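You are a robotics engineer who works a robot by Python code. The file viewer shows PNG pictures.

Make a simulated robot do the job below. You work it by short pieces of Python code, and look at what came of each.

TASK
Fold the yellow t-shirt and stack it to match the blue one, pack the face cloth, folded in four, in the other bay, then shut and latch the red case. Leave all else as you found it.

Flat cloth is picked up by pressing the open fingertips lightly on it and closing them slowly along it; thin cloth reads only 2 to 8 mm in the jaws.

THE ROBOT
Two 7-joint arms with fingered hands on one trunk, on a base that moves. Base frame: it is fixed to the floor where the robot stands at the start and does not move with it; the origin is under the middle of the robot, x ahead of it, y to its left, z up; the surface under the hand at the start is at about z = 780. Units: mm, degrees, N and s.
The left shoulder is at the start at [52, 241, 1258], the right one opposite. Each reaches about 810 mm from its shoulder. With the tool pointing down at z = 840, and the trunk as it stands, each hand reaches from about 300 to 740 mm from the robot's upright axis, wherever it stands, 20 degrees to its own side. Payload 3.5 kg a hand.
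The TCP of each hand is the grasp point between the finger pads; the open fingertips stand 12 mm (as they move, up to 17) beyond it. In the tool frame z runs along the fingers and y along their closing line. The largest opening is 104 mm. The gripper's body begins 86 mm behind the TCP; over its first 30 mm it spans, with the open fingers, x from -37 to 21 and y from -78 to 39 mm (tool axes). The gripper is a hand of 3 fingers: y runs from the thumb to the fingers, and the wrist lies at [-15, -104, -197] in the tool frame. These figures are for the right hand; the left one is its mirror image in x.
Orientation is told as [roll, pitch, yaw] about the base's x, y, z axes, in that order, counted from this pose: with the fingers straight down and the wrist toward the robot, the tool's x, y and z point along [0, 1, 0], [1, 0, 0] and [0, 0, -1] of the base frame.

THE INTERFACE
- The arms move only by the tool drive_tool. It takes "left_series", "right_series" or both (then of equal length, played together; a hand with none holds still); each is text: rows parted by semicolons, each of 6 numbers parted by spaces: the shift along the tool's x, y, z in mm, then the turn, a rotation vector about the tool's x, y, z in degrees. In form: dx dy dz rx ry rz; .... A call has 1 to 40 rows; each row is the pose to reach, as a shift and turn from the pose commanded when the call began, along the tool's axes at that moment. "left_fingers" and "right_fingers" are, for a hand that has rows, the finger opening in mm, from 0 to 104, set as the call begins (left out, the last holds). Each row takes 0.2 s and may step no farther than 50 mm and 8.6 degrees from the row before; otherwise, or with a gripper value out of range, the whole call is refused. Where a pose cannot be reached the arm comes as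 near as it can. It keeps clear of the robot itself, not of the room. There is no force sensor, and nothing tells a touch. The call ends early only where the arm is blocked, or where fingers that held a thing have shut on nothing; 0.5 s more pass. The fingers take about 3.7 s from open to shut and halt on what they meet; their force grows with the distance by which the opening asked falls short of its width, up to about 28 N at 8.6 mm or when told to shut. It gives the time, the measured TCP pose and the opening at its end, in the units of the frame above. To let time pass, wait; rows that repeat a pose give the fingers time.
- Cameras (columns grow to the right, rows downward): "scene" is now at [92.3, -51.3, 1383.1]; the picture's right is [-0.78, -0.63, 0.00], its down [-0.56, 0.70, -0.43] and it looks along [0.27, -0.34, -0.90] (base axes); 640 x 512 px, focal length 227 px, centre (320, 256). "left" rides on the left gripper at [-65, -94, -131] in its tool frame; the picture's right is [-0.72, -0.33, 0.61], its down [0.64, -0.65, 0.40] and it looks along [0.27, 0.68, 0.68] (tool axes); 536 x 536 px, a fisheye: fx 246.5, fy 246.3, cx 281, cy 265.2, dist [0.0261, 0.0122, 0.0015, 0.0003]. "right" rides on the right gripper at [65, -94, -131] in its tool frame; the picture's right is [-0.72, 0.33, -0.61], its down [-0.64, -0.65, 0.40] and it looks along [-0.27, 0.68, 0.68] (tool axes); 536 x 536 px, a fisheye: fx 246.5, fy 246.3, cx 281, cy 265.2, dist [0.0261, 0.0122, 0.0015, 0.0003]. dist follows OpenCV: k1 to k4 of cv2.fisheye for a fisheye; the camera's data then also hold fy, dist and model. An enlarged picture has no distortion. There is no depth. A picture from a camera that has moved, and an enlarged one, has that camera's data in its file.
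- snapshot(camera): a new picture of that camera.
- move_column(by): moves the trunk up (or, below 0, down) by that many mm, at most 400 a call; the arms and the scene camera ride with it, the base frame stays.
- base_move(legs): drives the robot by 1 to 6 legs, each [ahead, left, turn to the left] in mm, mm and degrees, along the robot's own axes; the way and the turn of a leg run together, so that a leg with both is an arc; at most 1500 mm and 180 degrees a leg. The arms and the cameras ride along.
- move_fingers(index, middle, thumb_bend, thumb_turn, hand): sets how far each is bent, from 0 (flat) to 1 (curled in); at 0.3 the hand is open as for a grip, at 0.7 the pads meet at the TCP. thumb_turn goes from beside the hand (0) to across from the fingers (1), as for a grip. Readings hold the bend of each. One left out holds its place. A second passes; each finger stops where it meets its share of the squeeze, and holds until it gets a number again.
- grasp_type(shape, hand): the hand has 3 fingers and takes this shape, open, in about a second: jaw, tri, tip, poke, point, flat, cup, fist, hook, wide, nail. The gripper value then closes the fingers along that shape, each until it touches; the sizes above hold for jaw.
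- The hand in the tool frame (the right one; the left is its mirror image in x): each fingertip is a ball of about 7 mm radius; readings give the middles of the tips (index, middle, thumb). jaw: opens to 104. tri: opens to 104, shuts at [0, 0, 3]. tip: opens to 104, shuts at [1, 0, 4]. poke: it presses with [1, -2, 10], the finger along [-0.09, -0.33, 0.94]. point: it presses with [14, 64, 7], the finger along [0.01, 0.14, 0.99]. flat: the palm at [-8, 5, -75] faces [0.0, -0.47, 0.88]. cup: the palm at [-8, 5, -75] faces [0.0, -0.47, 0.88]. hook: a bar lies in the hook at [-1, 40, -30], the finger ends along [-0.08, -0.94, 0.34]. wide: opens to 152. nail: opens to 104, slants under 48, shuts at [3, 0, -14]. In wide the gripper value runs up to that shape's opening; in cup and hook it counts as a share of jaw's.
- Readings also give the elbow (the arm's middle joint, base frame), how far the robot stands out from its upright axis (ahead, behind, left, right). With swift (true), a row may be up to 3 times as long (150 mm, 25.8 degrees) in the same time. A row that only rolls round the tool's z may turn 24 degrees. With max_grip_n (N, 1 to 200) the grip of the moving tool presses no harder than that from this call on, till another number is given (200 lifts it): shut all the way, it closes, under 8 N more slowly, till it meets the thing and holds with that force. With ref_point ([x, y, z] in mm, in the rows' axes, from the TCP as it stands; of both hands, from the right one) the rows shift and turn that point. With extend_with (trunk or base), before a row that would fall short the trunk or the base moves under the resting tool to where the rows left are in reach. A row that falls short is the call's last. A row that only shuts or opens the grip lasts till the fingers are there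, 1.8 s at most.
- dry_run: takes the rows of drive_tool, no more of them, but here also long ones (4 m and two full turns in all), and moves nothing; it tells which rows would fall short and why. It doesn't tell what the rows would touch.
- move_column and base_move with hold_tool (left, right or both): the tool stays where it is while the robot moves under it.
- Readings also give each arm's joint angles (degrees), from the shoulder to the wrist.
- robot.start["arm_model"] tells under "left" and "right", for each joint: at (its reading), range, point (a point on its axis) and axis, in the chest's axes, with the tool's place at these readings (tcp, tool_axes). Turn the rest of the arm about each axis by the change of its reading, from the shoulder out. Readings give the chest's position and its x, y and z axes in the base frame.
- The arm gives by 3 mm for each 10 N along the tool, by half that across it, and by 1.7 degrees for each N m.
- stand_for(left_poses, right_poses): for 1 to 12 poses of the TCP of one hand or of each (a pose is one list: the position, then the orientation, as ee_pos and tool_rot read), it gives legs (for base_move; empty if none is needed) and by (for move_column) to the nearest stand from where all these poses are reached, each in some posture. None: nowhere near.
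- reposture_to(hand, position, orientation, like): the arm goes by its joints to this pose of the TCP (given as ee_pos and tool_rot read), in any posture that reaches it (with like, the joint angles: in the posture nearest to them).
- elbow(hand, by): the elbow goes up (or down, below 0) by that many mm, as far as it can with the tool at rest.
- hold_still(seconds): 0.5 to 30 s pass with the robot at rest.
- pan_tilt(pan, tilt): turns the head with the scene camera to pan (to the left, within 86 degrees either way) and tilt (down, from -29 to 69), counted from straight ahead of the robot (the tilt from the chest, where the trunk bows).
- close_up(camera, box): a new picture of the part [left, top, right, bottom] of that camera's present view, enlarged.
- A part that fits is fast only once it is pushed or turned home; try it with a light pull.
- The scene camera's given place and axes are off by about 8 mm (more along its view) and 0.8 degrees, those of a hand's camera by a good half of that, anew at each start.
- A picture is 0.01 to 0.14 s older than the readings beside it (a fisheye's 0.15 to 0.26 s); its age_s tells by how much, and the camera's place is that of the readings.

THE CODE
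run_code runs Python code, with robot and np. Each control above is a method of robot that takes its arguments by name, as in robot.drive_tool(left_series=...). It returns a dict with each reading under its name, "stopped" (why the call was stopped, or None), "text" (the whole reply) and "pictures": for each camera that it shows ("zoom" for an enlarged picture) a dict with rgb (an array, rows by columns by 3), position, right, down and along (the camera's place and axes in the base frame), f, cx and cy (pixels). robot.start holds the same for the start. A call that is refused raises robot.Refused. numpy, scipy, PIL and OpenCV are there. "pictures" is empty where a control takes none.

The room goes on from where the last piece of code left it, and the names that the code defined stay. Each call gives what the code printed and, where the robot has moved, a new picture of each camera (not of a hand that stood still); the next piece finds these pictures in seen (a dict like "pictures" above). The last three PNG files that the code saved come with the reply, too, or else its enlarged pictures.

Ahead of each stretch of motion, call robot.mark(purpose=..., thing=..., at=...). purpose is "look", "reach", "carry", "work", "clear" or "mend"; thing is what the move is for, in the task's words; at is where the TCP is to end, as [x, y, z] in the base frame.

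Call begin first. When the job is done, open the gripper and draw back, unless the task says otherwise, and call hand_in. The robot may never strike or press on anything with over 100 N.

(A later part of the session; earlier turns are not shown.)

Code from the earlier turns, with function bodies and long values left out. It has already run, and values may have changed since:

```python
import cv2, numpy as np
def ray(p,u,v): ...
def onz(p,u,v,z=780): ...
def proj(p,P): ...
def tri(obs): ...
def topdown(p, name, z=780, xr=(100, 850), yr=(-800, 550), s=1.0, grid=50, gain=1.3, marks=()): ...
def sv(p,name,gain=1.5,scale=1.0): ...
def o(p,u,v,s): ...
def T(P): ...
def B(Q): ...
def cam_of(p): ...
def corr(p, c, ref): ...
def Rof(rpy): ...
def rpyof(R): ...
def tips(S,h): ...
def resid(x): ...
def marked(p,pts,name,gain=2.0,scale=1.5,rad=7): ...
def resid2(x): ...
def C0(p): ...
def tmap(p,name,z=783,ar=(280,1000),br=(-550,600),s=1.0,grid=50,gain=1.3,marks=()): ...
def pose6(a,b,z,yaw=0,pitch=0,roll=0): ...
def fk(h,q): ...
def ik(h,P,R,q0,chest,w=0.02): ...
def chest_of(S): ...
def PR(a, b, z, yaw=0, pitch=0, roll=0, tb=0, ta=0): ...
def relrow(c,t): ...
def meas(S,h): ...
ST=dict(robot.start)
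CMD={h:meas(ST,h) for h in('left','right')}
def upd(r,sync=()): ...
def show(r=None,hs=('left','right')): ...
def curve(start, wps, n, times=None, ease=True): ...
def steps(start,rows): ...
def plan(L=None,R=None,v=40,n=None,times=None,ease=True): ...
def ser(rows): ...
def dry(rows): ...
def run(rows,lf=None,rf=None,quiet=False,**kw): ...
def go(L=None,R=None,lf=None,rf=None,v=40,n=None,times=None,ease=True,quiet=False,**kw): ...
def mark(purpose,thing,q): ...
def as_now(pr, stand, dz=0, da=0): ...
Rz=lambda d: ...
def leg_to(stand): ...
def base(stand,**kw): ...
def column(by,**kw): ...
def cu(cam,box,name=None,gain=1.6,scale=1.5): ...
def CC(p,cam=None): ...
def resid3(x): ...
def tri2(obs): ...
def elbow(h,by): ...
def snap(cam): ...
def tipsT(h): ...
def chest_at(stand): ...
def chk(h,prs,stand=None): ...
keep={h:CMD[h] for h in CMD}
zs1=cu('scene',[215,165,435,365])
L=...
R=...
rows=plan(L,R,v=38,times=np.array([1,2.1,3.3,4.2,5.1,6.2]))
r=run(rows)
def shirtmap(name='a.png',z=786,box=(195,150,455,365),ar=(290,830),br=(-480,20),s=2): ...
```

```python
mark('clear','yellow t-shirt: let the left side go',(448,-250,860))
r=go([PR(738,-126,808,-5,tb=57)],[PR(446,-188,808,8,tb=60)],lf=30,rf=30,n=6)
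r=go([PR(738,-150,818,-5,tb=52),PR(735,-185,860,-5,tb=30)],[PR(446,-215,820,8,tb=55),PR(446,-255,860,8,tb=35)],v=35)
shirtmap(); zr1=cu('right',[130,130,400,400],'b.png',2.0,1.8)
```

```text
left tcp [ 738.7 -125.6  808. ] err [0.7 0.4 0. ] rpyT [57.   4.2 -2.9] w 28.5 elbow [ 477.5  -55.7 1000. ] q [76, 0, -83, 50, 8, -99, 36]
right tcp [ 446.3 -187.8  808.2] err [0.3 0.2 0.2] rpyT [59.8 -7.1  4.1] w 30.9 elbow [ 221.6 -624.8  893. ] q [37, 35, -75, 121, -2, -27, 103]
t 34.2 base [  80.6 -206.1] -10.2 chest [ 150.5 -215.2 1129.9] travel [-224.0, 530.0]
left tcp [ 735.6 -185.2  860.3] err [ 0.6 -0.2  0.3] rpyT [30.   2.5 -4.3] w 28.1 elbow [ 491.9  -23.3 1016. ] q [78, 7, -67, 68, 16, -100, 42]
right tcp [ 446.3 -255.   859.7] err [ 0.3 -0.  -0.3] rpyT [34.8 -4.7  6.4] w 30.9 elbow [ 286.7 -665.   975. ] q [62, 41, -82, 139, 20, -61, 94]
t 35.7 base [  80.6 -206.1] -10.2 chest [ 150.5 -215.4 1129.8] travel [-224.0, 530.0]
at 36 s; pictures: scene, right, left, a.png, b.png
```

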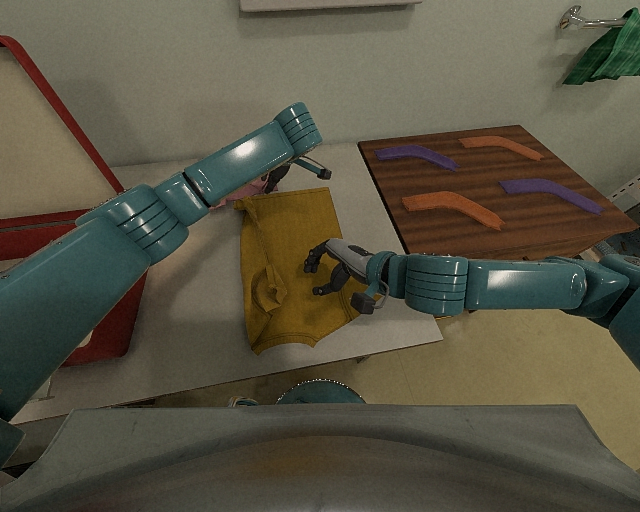

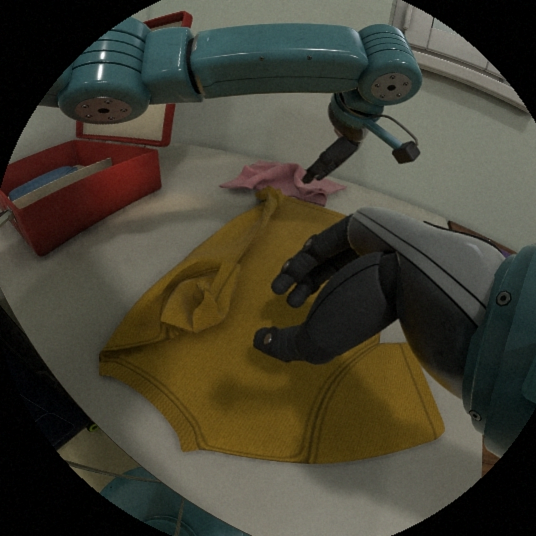

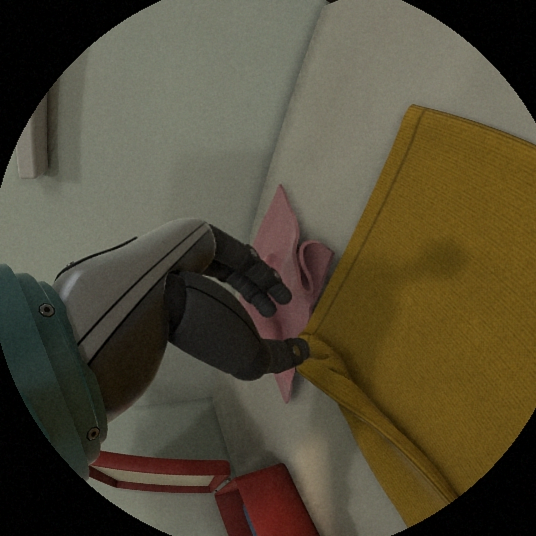

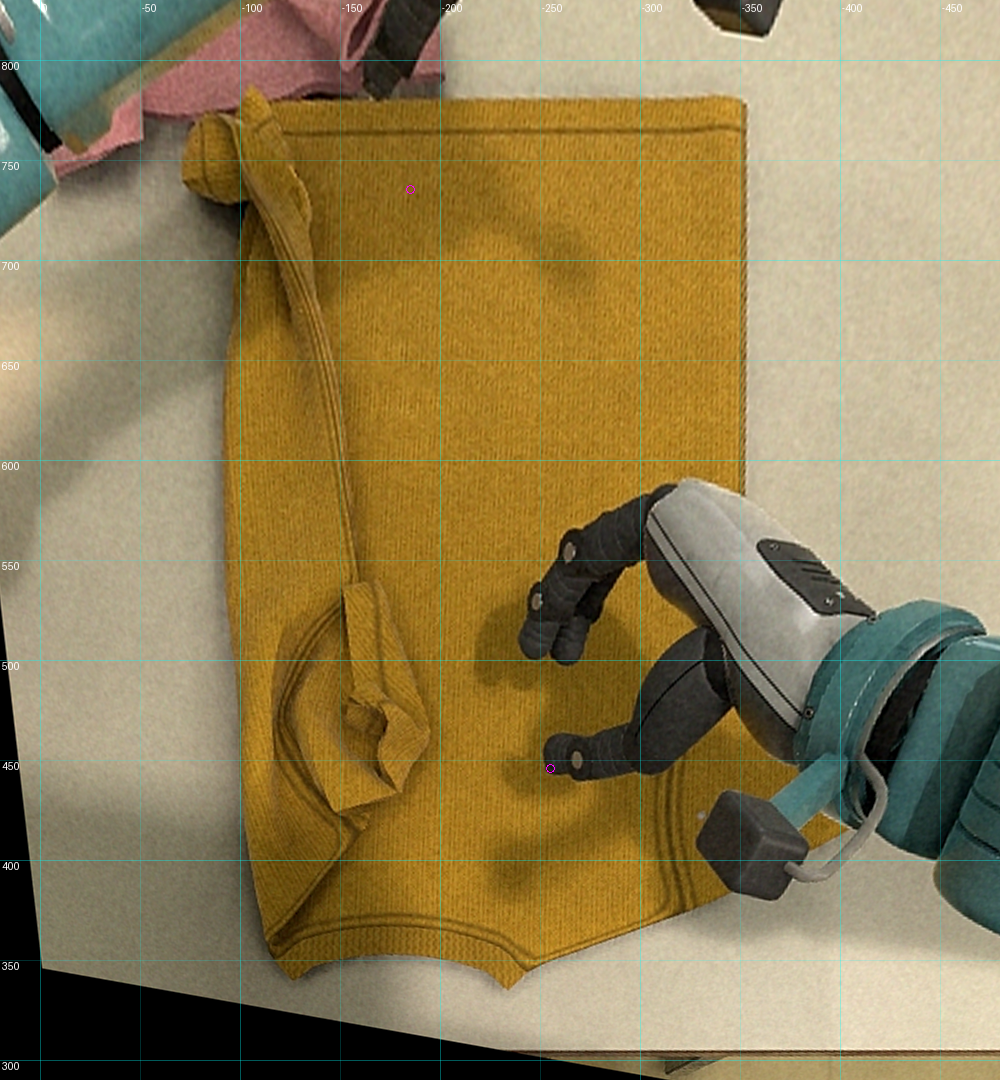

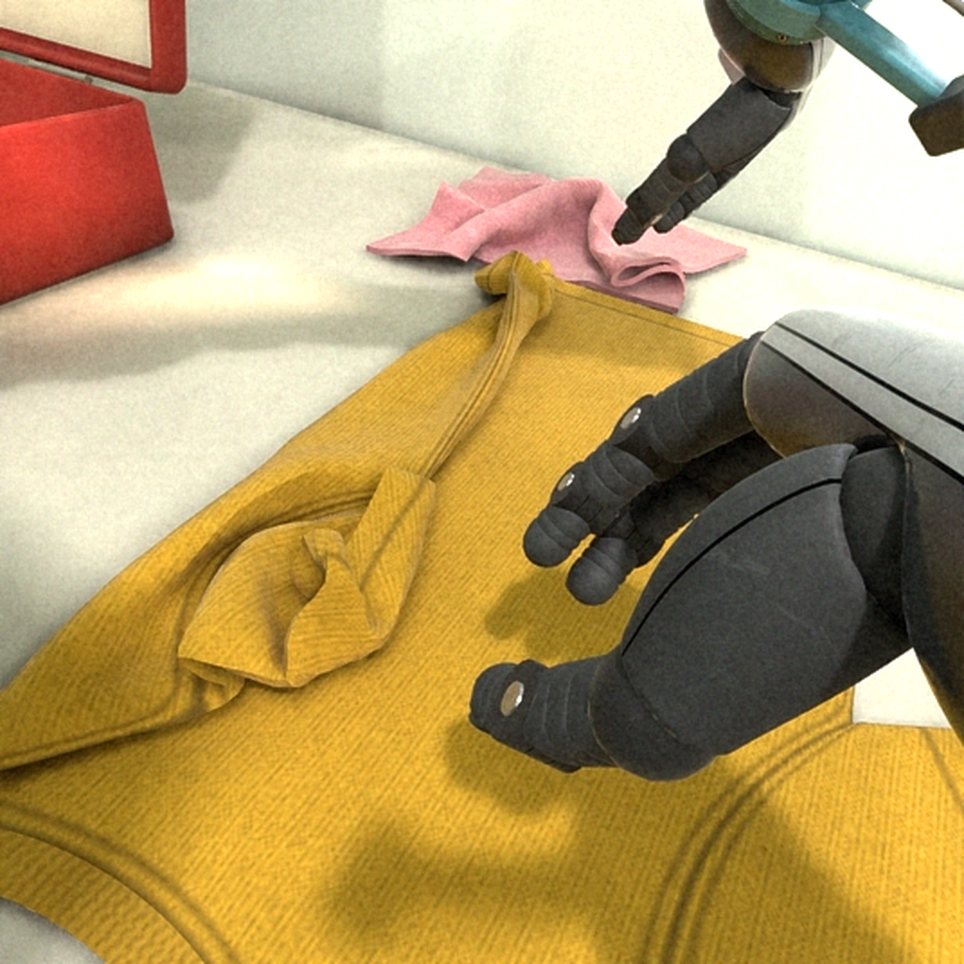

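```python
h1=cu('scene',[220,180,280,228],'a.png',2.0,1.6)
h2=cu('left',[270,305,380,415],'b.png',2.4,1.8)
h3=cu('right',[235,170,305,240],'c.png',2.0,1.8)
```

```text
at 36 s; pictures: a.png, b.png, c.png
```

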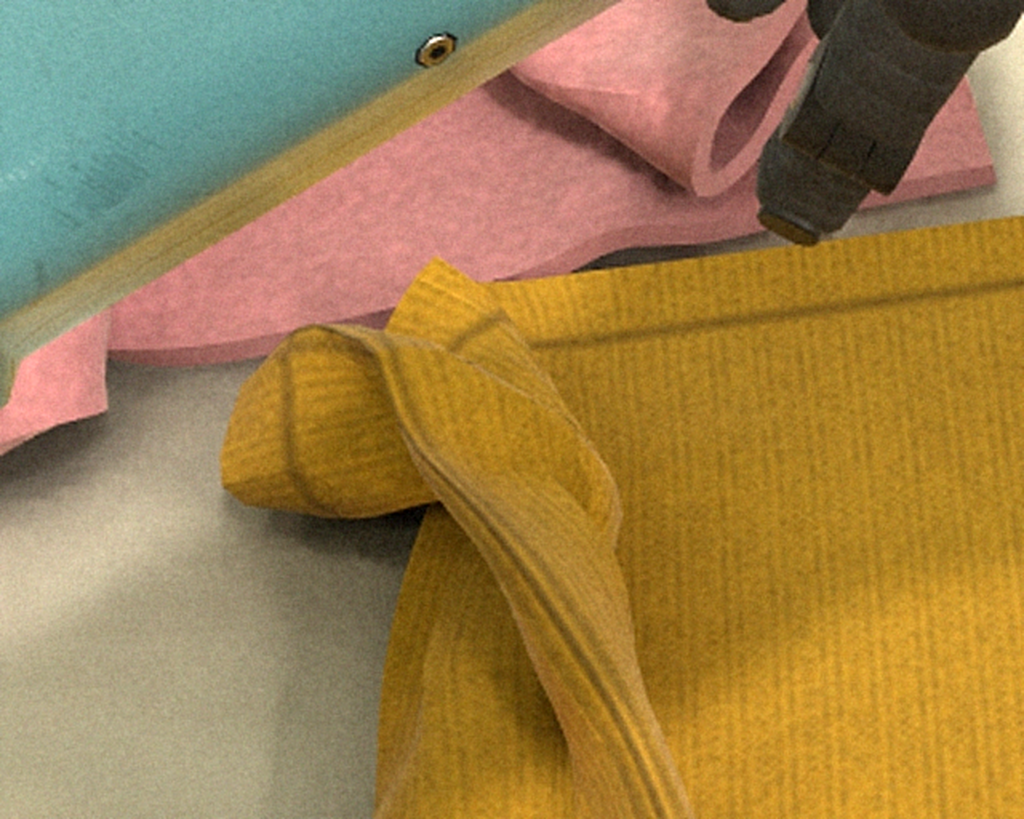

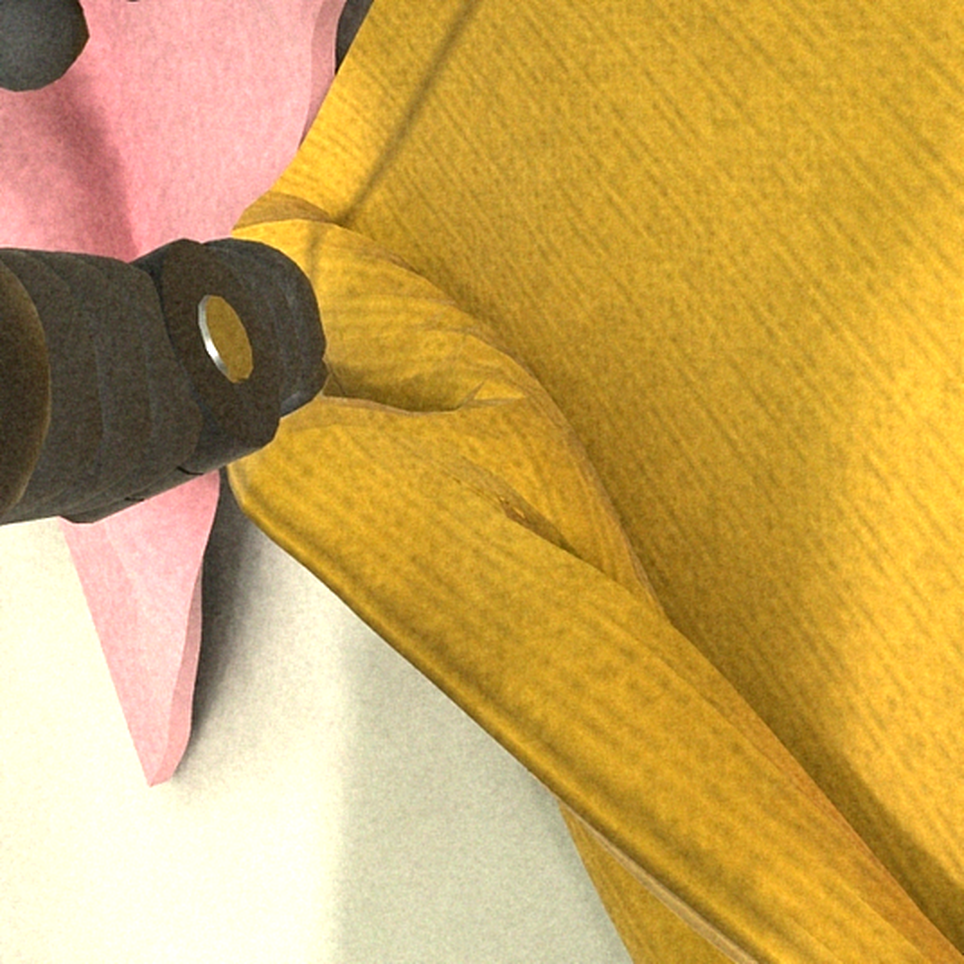

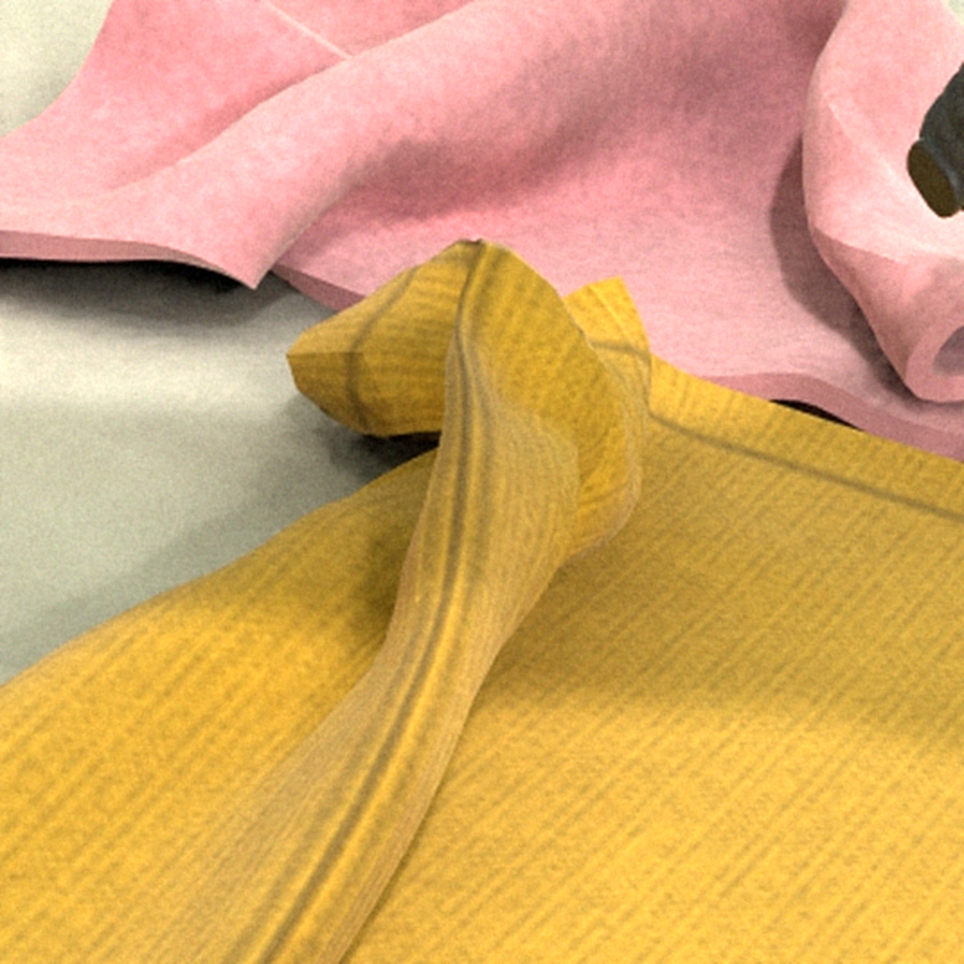

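```python
print('seam peak',tri2([o(h1,318,327,1.6),o(h3,476,241,1.8)]))
print('left tip',tri2([o(h1,224,487,1.6),o(h3,288,355,1.8)]))
print('hem fold tip',tri2([o(h1,437,257,1.6),o(h3,612,279,1.8)]))
print('stitch low',tri2([o(h1,292,470,1.6),o(h3,352,352,1.8)]))
print('seam bend',tri2([o(h1,420,455,1.6),o(h3,460,330,1.8)]))
g1=cu('scene',[240,255,310,325],'a.png',2.0,1.6)
g2=cu('right',[145,240,265,360],'b.png',2.0,1.8)
g3=cu('left',[255,315,345,405],'c.png',2.4,1.5)
```

```text
seam peak (array([748.8, -95.3, 810.1]), array([2., 2.]))
left tip (array([734.3, -74.1, 791.4]), array([1.1, 1.1]))
hem fold tip (array([ 768. , -111.2,  803.1]), array([0.3, 0.3]))
stitch low (array([730.4, -86.8, 797. ]), array([1.1, 1.1]))
seam bend (array([ 713.1, -111.7,  813.7]), array([1.2, 1.2]))
at 36 s; pictures: a.png, b.png, c.png
```

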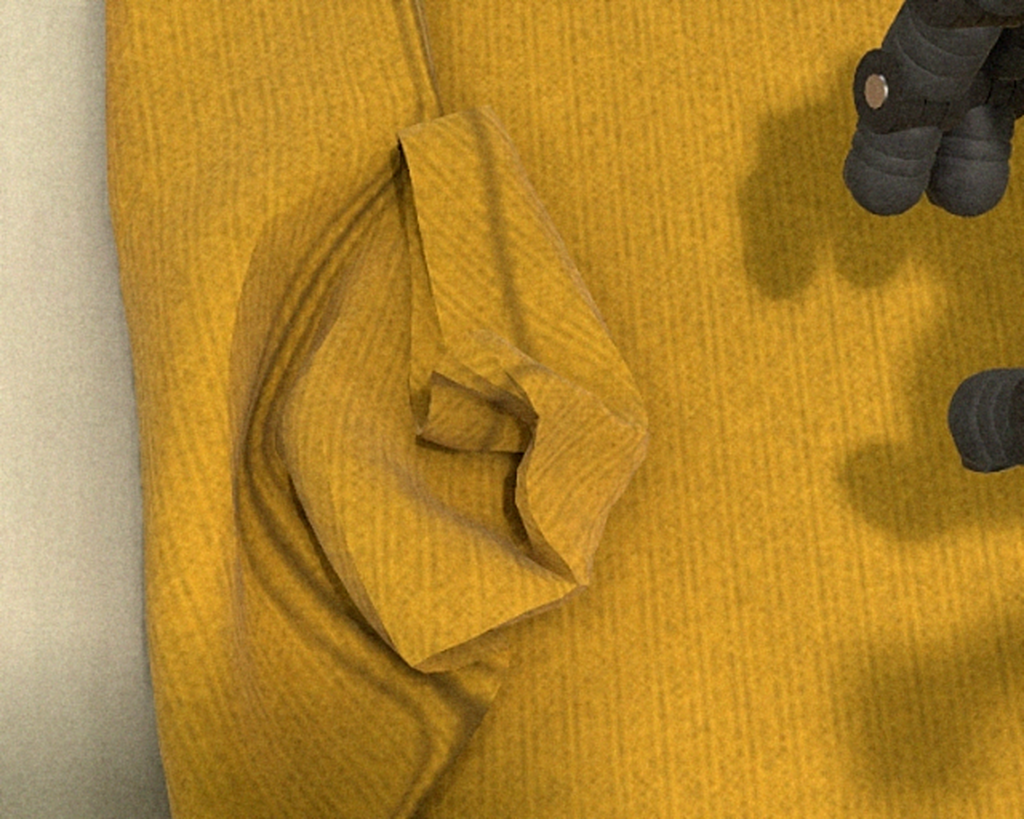

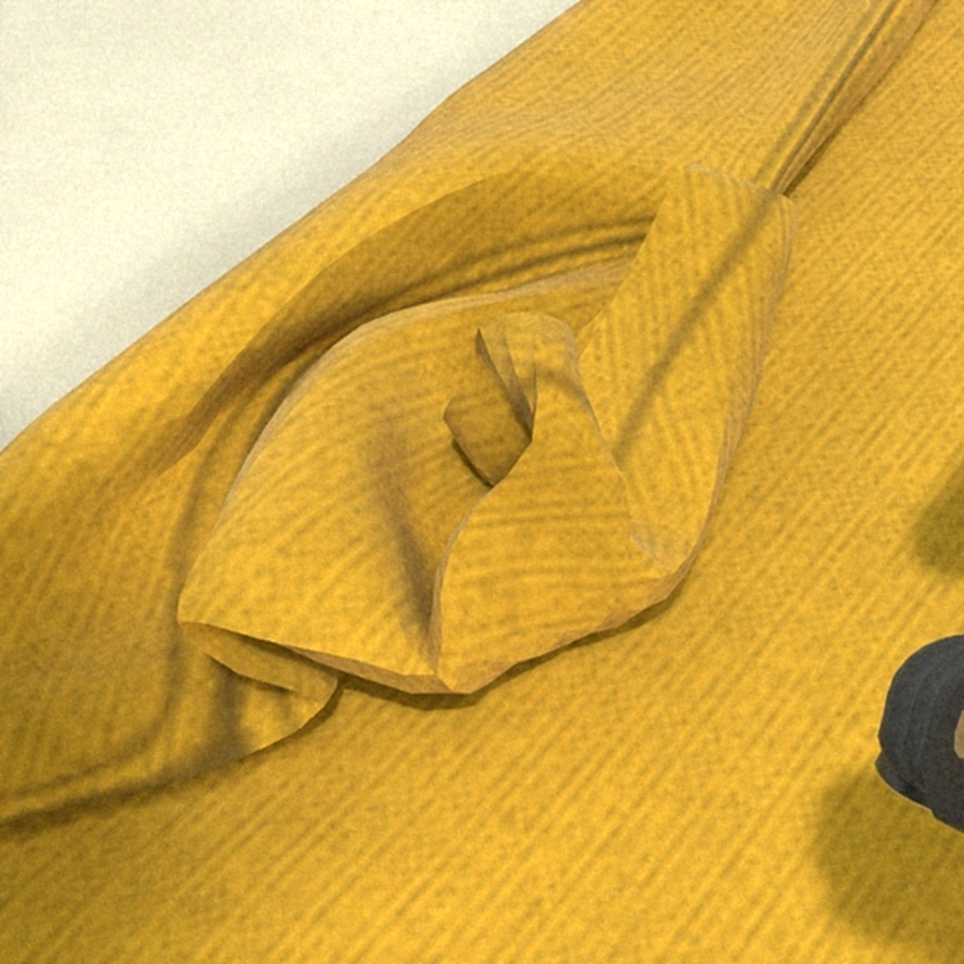

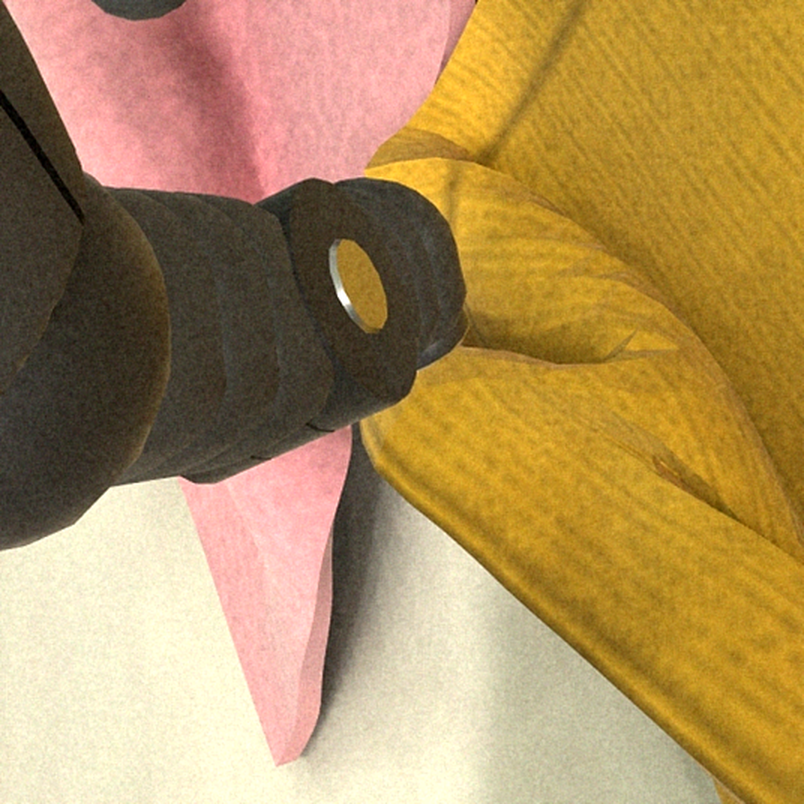

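```python
for n,a,b in [('tipA',(433,372),(478,330)),('low',(420,437),(445,415)),('bend',(645,432),(665,580)),('nearR',(585,585),(462,692)),('nearL',(415,665),(181,622)),('B',(400,137),(688,165)),('mid',(535,415),(532,430)),('B2',(490,105),(795,203))]:
    print(n,tri2([o(g1,*a,1.6),o(g2,*b,1.8)]))
chk('left',[PR(746,-85,850,0),PR(746,-85,806,0),PR(760,-130,815,-40),PR(770,-160,800,-70),PR(768,-200,800,-70)])
chk('right',[PR(455,-165,850,70),PR(455,-165,808,75),PR(450,-240,802,80,tb=25),PR(450,-290,800,80,tb=15)])
```

```text
tipA (array([ 465.9, -160.6,  819.6]), array([0.6, 0.6]))
low (array([ 462.6, -154.6,  801.3]), array([1.1, 1.1]))
bend (array([ 459.6, -195. ,  793.1]), array([0.8, 0.8]))
nearR (array([ 433.6, -180.6,  788.5]), array([1., 1.]))
nearL (array([ 418.7, -151.3,  802.2]), array([0.7, 0.7]))
B (array([ 522.4, -155.5,  808.2]), array([0.8, 0.8]))
mid (array([ 455. , -178.1,  819.2]), array([1., 1.]))
B2 (array([ 529.6, -172.4,  802.8]), array([0.5, 0.5]))
   left err 0.0 q [63, 33, -47, 92, 29, -83, 48] elbow [453.5 125.2 977.4] wrist [ 641.7  -69.9 1047.3] cam [ 652. -150.  981.]
   left err 0.0 q [59, 33, -48, 89, 26, -77, 49] elbow [443.7 123.6 961.6] wrist [ 641.7  -69.9 1003.3] cam [ 652. -150.  937.]
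   left err 0.0 q [64, 29, -46, 75, 53, -64, -1] elbow [460.8 105.7 976.6] wrist [ 689.8  -51.3 1012.3] cam [ 646.2 -119.4  946. ]
   left err 0.0 q [72, 17, -41, 46, 71, -69, -50] elbow [486.2  41.1 998.7] wrist [748.6 -56.6 997.2] cam [676.8 -93.9 931. ]
   left err 0.0 q [73, 12, -43, 43, 69, -67, -48] elbow [ 489.4   13.7 1003.6] wrist [746.6 -96.6 997.2] cam [ 674.8 -133.9  931. ]
   right err 0.0 q [85, 13, -90, 113, 60, -58, 23] elbow [ 403.7 -546.5 1040.9] wrist [ 433.5 -268.3 1047.2] cam [ 361.8 -231.1  981. ]
   right err 0.0 q [81, 13, -94, 109, 61, -52, 14] elbow [ 397.5 -545.5 1022.2] wrist [ 442.6 -269.7 1005.2] cam [ 367.9 -239.   939. ]
   right err 0.0 q [60, 38, -78, 112, 92, -34, -38] elbow [ 291.7 -650.5  962. ] wrist [ 446.7 -418.9  936.1] cam [ 369.7 -369.   886.4]
   right err 0.0 q [65, 43, -80, 116, 87, -41, -31] elbow [ 288.6 -672.5  988.7] wrist [ 446.7 -442.9  963.1] cam [ 369.7 -402.4  905.5]
at 36 s; pictures: none, as the robot has not moved
```

```python
mark('mend','yellow t-shirt: take the turned-back cuff and hem corner',(463,-168,812))
rows=plan([PR(744,-115,862,0,tb=8),PR(747,-87,835,0)],[PR(460,-190,866,62,tb=6),PR(463,-168,842,78)],v=35); dry(rows)
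r=run(rows,lf=34,rf=40)
print(tipsT('left'),tipsT('right'))
k1=cu('left',[235,255,365,385],'a.png',2.4,1.8); k2=cu('right',[190,245,340,395],'b.png',2.2,1.8)
```

```text
every row is in reach
left fingertips at the last pose, as now bent (base frame): [[711.0, -307.0, 831.0], [716.0, -291.0, 831.0], [671.0, -289.0, 832.0]]
right fingertips at the last pose, as now bent (base frame): [[402.0, -270.0, 838.0], [417.0, -278.0, 838.0], [385.0, -313.0, 839.0]]
left tcp [747.5 -87.  835. ] err [0.5 0.  0. ] rpyT [0.1 0.2 0.1] w 33.0 elbow [453.2 124.9 975. ] q [63, 33, -49, 90, 29, -81, 49]
right tcp [ 463.8 -167.9  841.3] err [ 0.8  0.1 -0.7] rpyT [-0.1  0.2 77.9] w 39.6 elbow [ 417.1 -541.9 1101. ] q [98, 12, -103, 108, 73, -42, 14]
t 39.0 base [  80.6 -206.1] -10.2 chest [ 150.8 -215.3 1129.3] travel [-224.0, 530.0]
[[771.7 -93.6 831. ]
 [771.6 -75.7 830.6]
 [722.5 -85.5 832.1]] [[ 464.4 -140.4  837.3]
 [ 480.4 -144.2  837.3]
 [ 458.1 -194.9  838.9]]
at 39 s; pictures: scene, right, left, a.png, b.png
```

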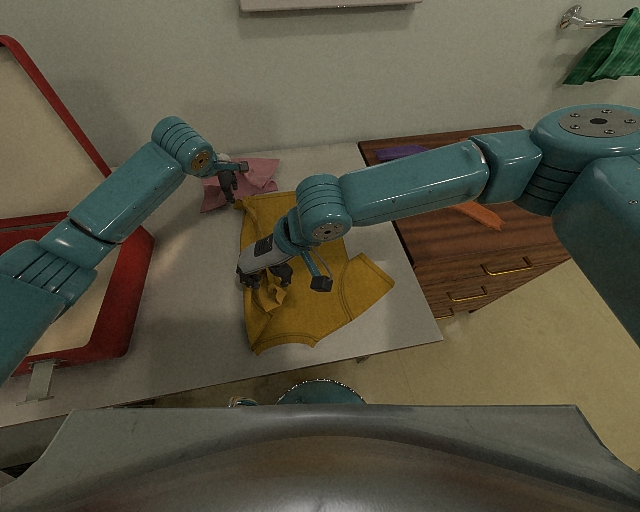

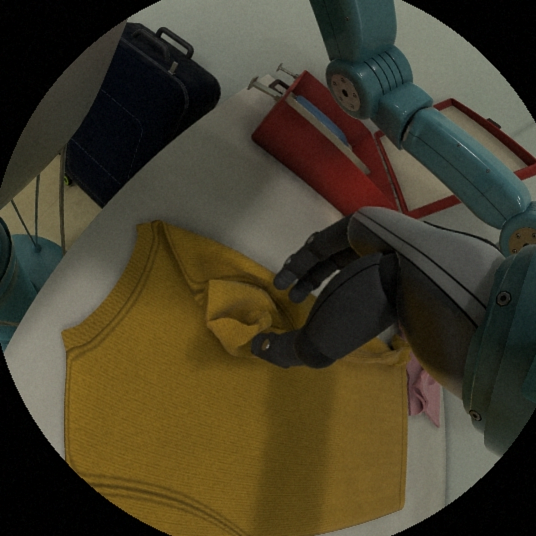

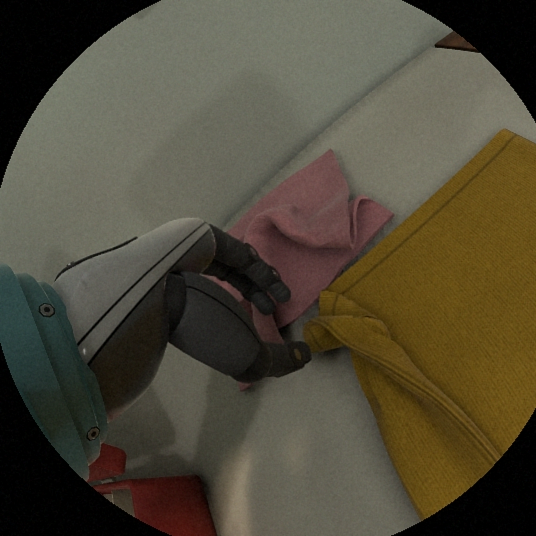

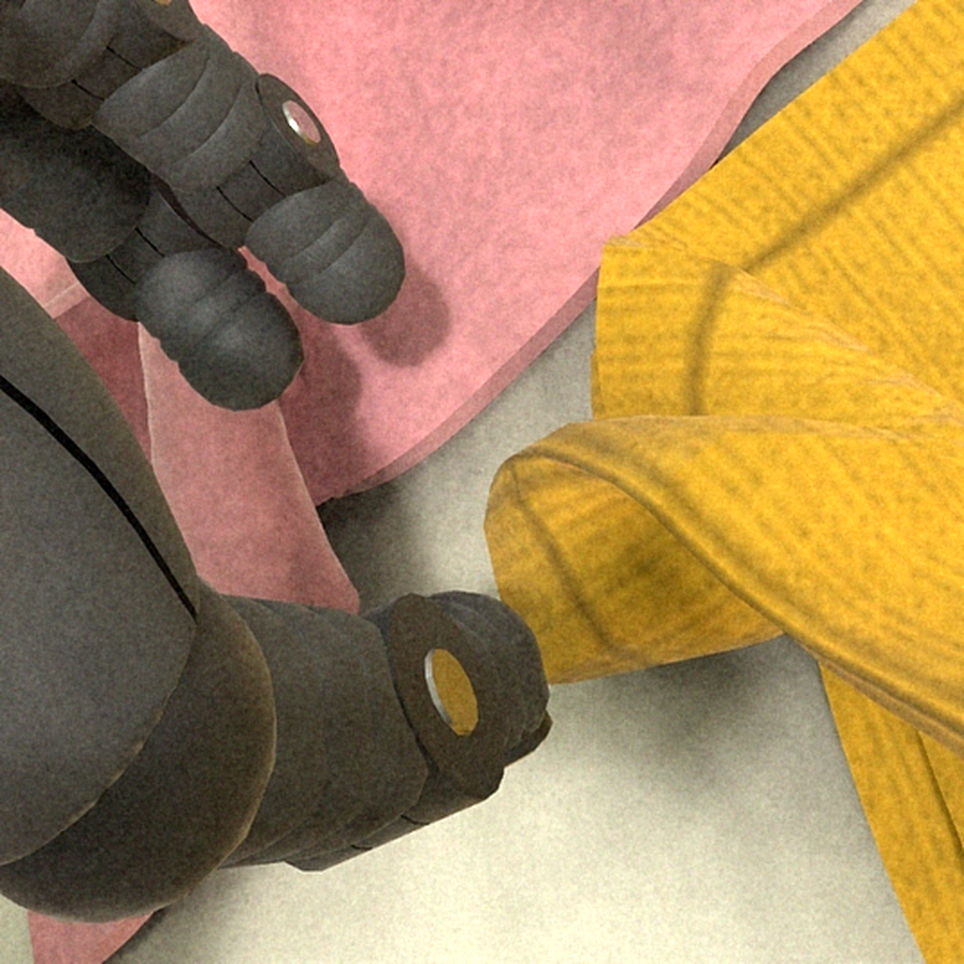

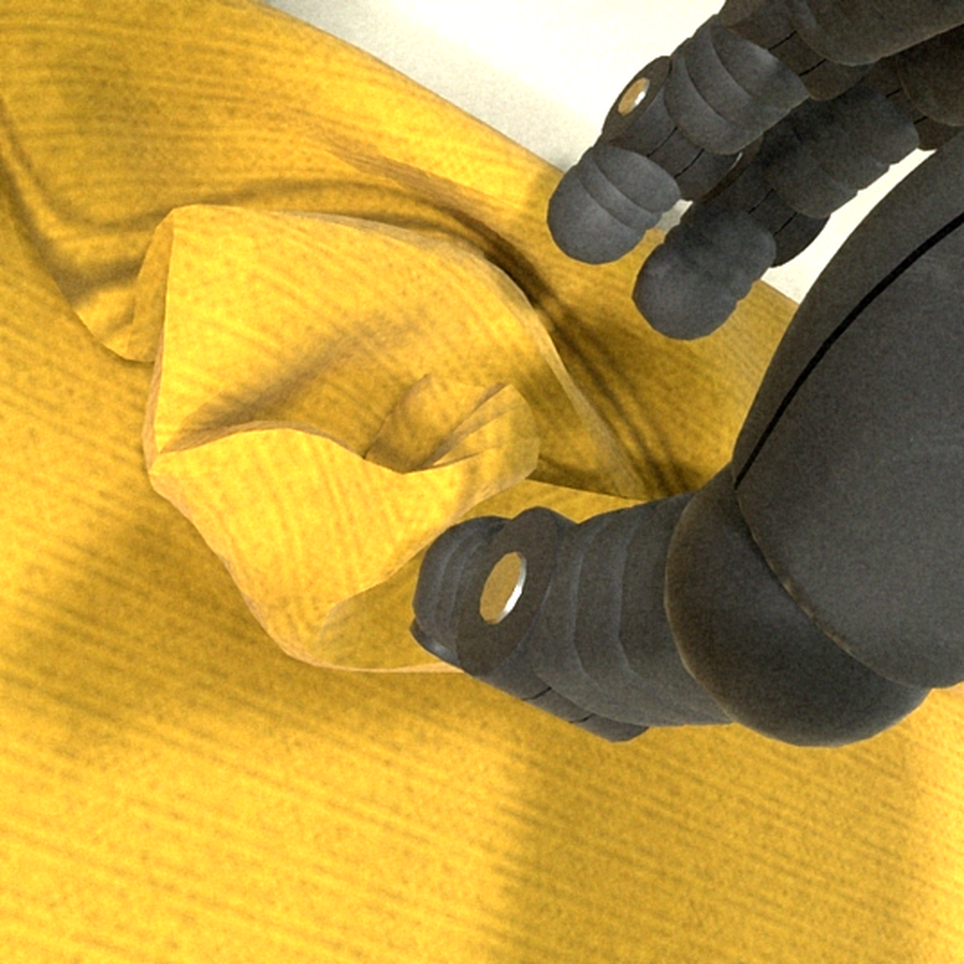

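```python
print('stitch at seam',tri2([o(k1,515,460,1.8),o(h1,303,333,1.6)]),'seam bend',tri2([o(k1,600,470,1.8),o(h1,375,345,1.6),o(h3,478,250,1.8)]))
print('tipA',tri2([o(k2,503,385,1.8),o(g1,433,372,1.6),o(g2,478,330,1.8)]))
r=go([PR(748,-88,808,0)],[PR(461,-169,813,78)],n=4)
r=go([PR(748,-88,808,0)],[PR(461,-169,813,78)],lf=0,rf=0,n=1)
k1=cu('left',[235,255,365,385],'a.png',2.4,1.8); k2=cu('right',[190,245,340,395],'b.png',2.2,1.8)
```

```text
stitch at seam (array([756.8, -88.2, 800.5]), array([0.3, 0.3])) seam bend (array([ 741.6, -101.9,  812.5]), array([1.4, 2.3, 1.1]))
tipA (array([ 465.2, -160.6,  821.2]), array([1.2, 0.6, 1.2]))
left tcp [747.9 -87.7 807.8] err [-0.1  0.3 -0.2] rpyT [0.1 0.2 0.1] w 33.0 elbow [448.4 123.4 968. ] q [61, 33, -51, 88, 28, -77, 51]
right tcp [ 460.8 -168.7  812.5] err [-0.2  0.3 -0.5] rpyT [-0.1  0.2 77.8] w 39.6 elbow [ 414.9 -541.5 1082. ] q [94, 12, -105, 107, 69, -40, 15]
t 40.3 base [  80.6 -206.1] -10.2 chest [ 150.7 -215.2 1129.5] travel [-224.0, 530.0]
left tcp [747.9 -87.7 808. ] err [-0.1  0.3  0. ] rpyT [0.1 0.2 0.1] w 0.0 elbow [448.4 123.4 968. ] q [61, 33, -51, 88, 28, -77, 51]
right tcp [ 461.  -168.9  812.7] err [-0.   0.1 -0.3] rpyT [-0.1  0.2 77.8] w 0.0 elbow [ 414.9 -541.5 1082. ] q [94, 12, -105, 107, 69, -40, 15]
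t 42.6 base [  80.6 -206.1] -10.2 chest [ 150.7 -215.2 1129.5] travel [-224.0, 530.0]
at 43 s; pictures: scene, right, left, a.png, b.png
```

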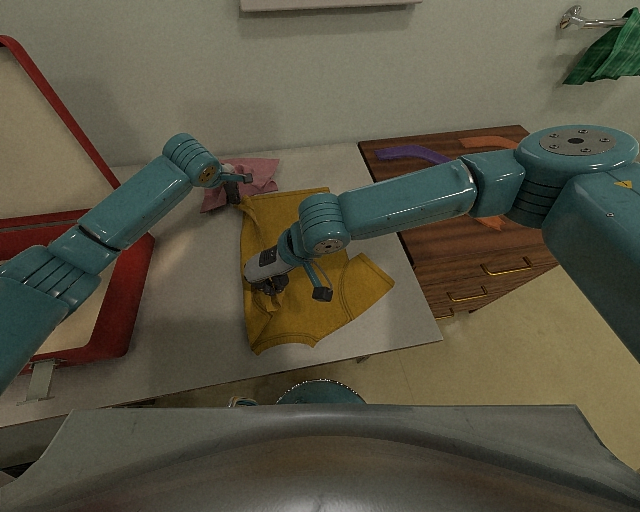

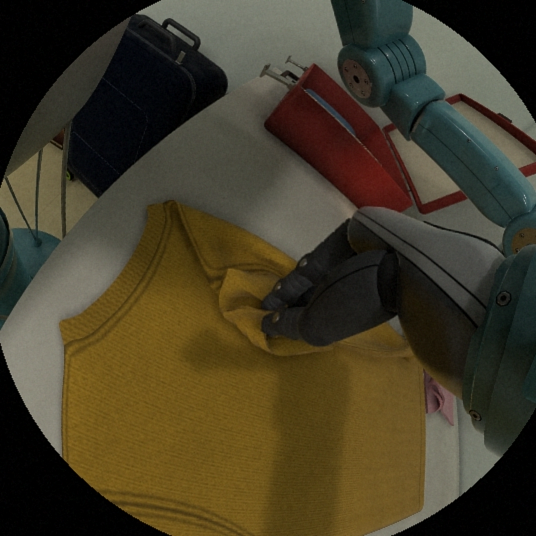

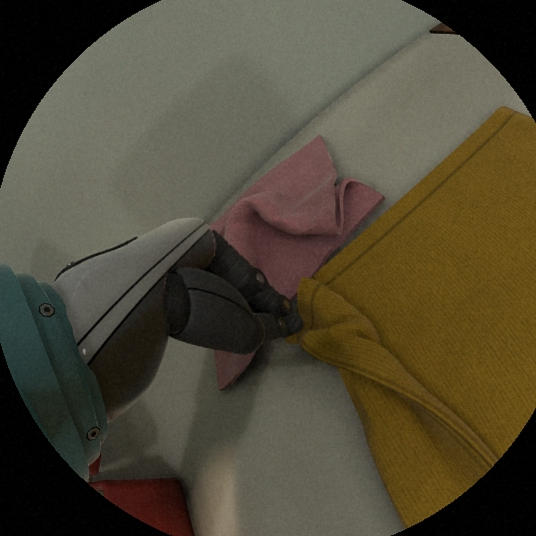

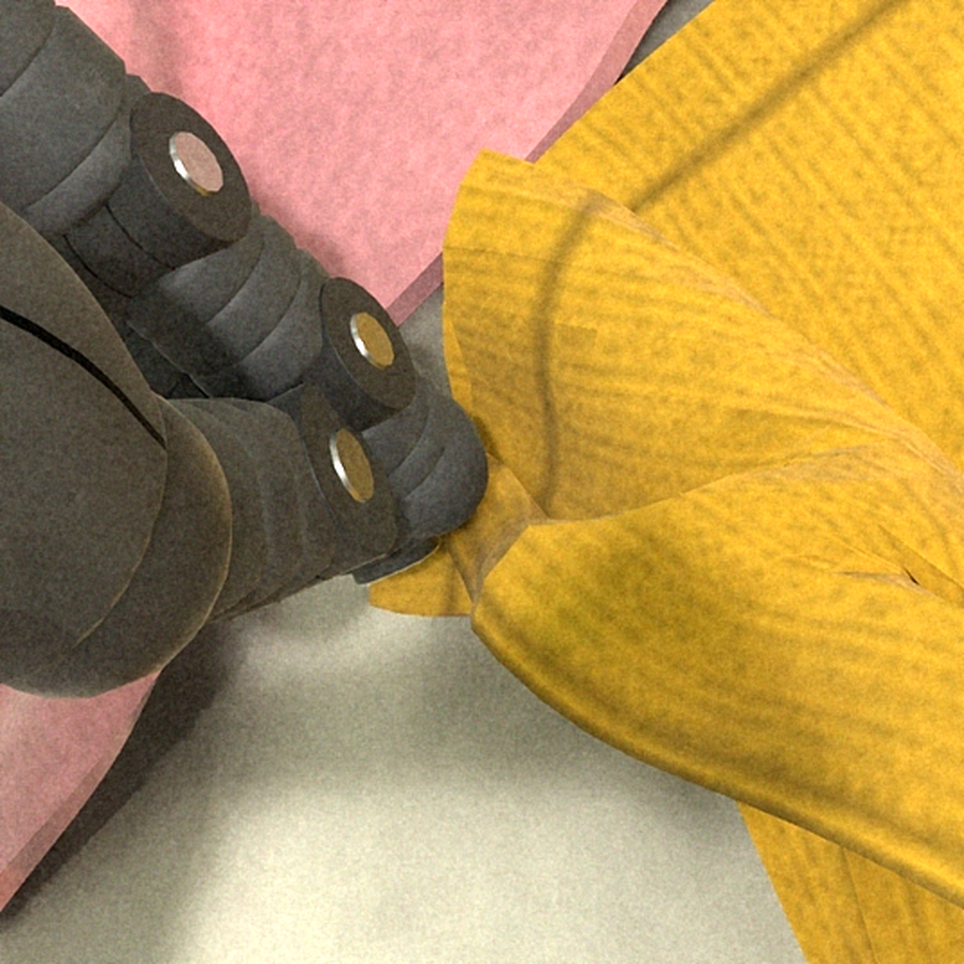

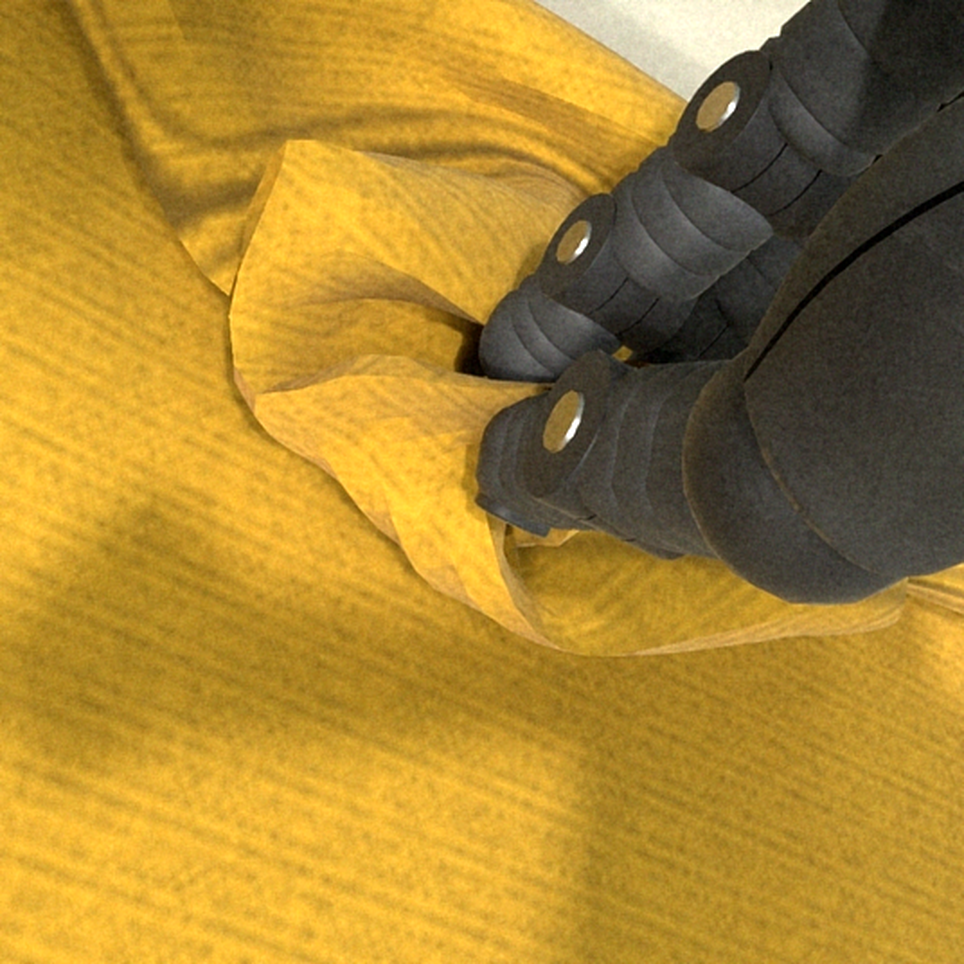

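```python
print(ST['left_fingertips'],ST['right_fingertips'])
mark('mend','yellow t-shirt: draw the cuff and hem corner out flat',(452,-245,803))
r=go([PR(756,-102,824,-15)],[PR(457,-205,822,79,tb=12)],n=4)
k1=cu('left',[235,255,385,405],'a.png',2.4,1.8); k2=cu('right',[170,225,340,395],'b.png',2.2,1.8)
```

```text
[[-5.1, -5.7, 0.8], [10.2, 2.9, 4.1], [2.6, -1.8, 2.4]] [[6.3, 3.1, 3.8], [-11.0, 0.4, 2.7], [0.1, -9.8, 3.9]]
left tcp [ 756.9 -101.2  823.6] err [ 0.9  0.8 -0.4] rpyT [  0.   0. -15.] w 0.0 elbow [455.8 126.7 980. ] q [64, 34, -51, 85, 38, -70, 34]
right tcp [ 457.3 -204.9  822.1] err [0.3 0.1 0.1] rpyT [  2.2 -11.6  78.7] w 0.0 elbow [ 383.5 -608.1 1073. ] q [92, 26, -106, 114, 74, -26, 3]
t 44.5 base [  80.6 -206.1] -10.2 chest [ 150.8 -215.1 1129.2] travel [-224.0, 530.0]
at 45 s; pictures: scene, right, left, a.png, b.png
```

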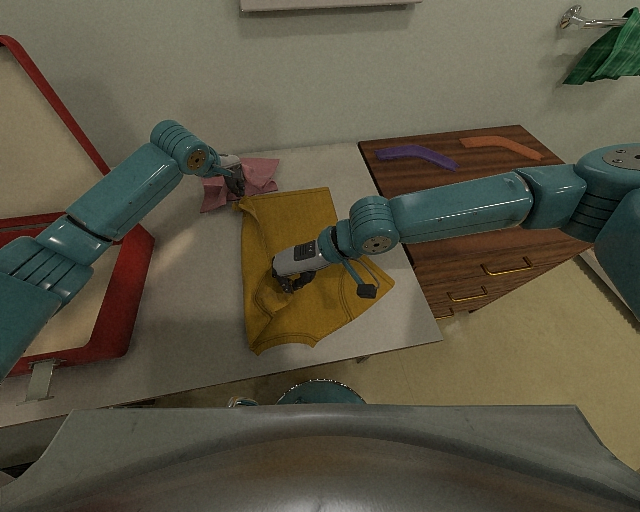

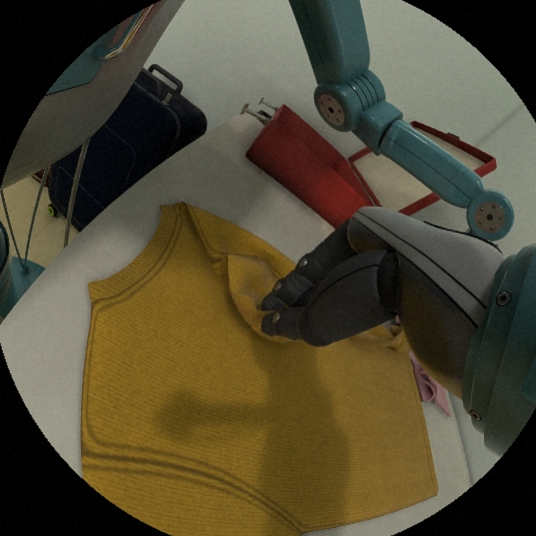

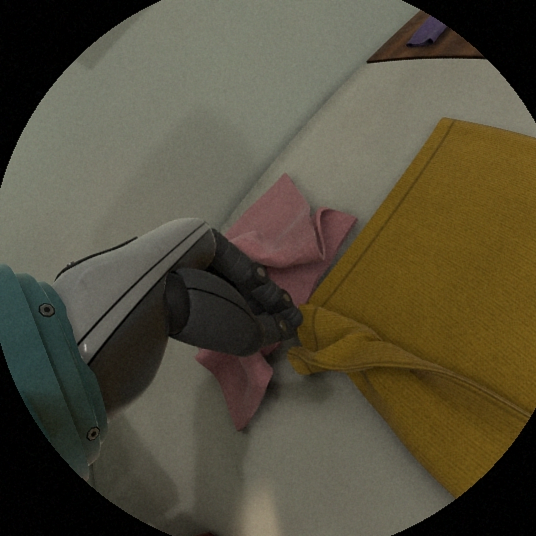

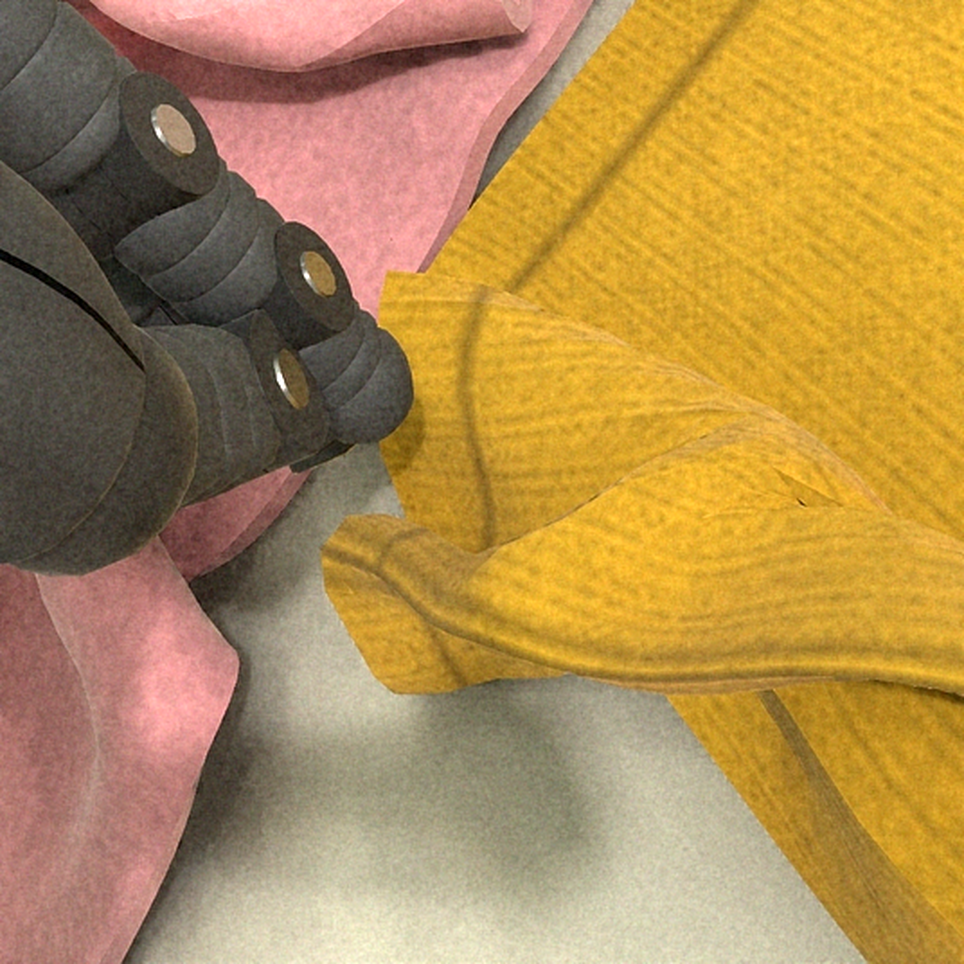

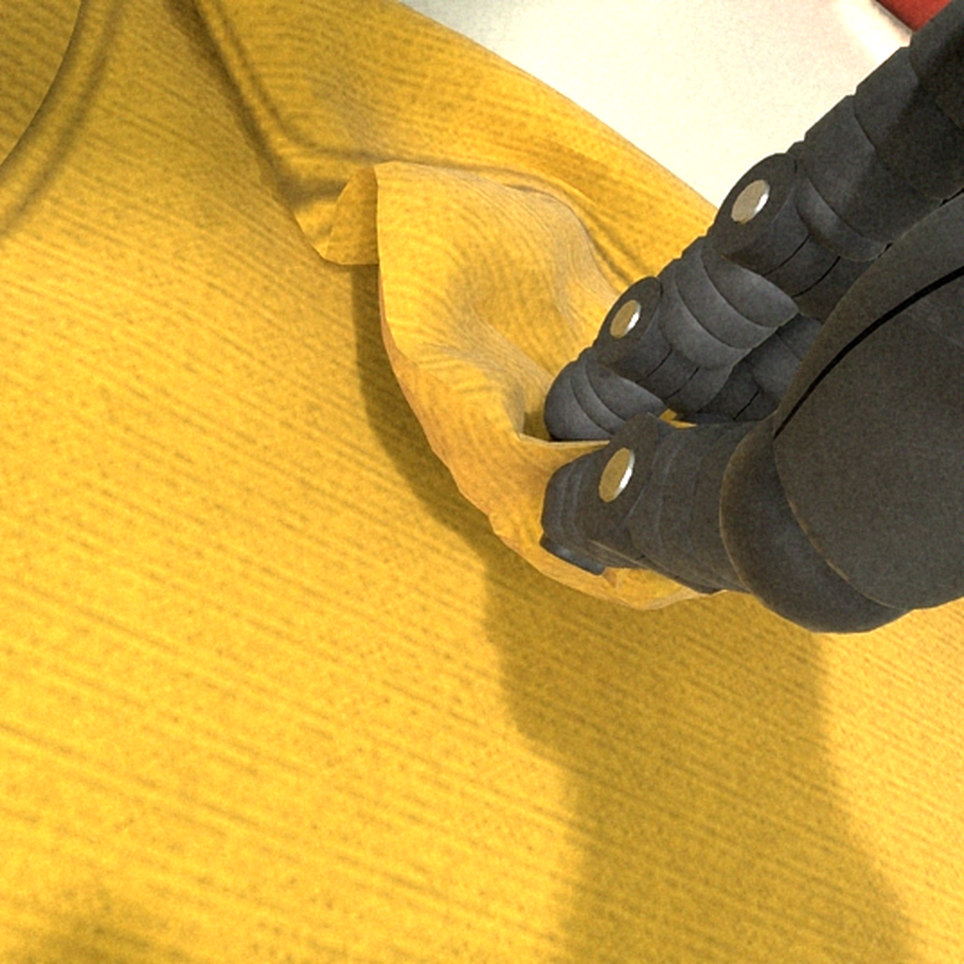

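```python
h1=cu('scene',[220,180,270,220],'a.png',2.0,1.6)
h3=cu('right',[370,300,450,380],'b.png',2.2,1.5)
```

```text
at 45 s; pictures: a.png, b.png
```

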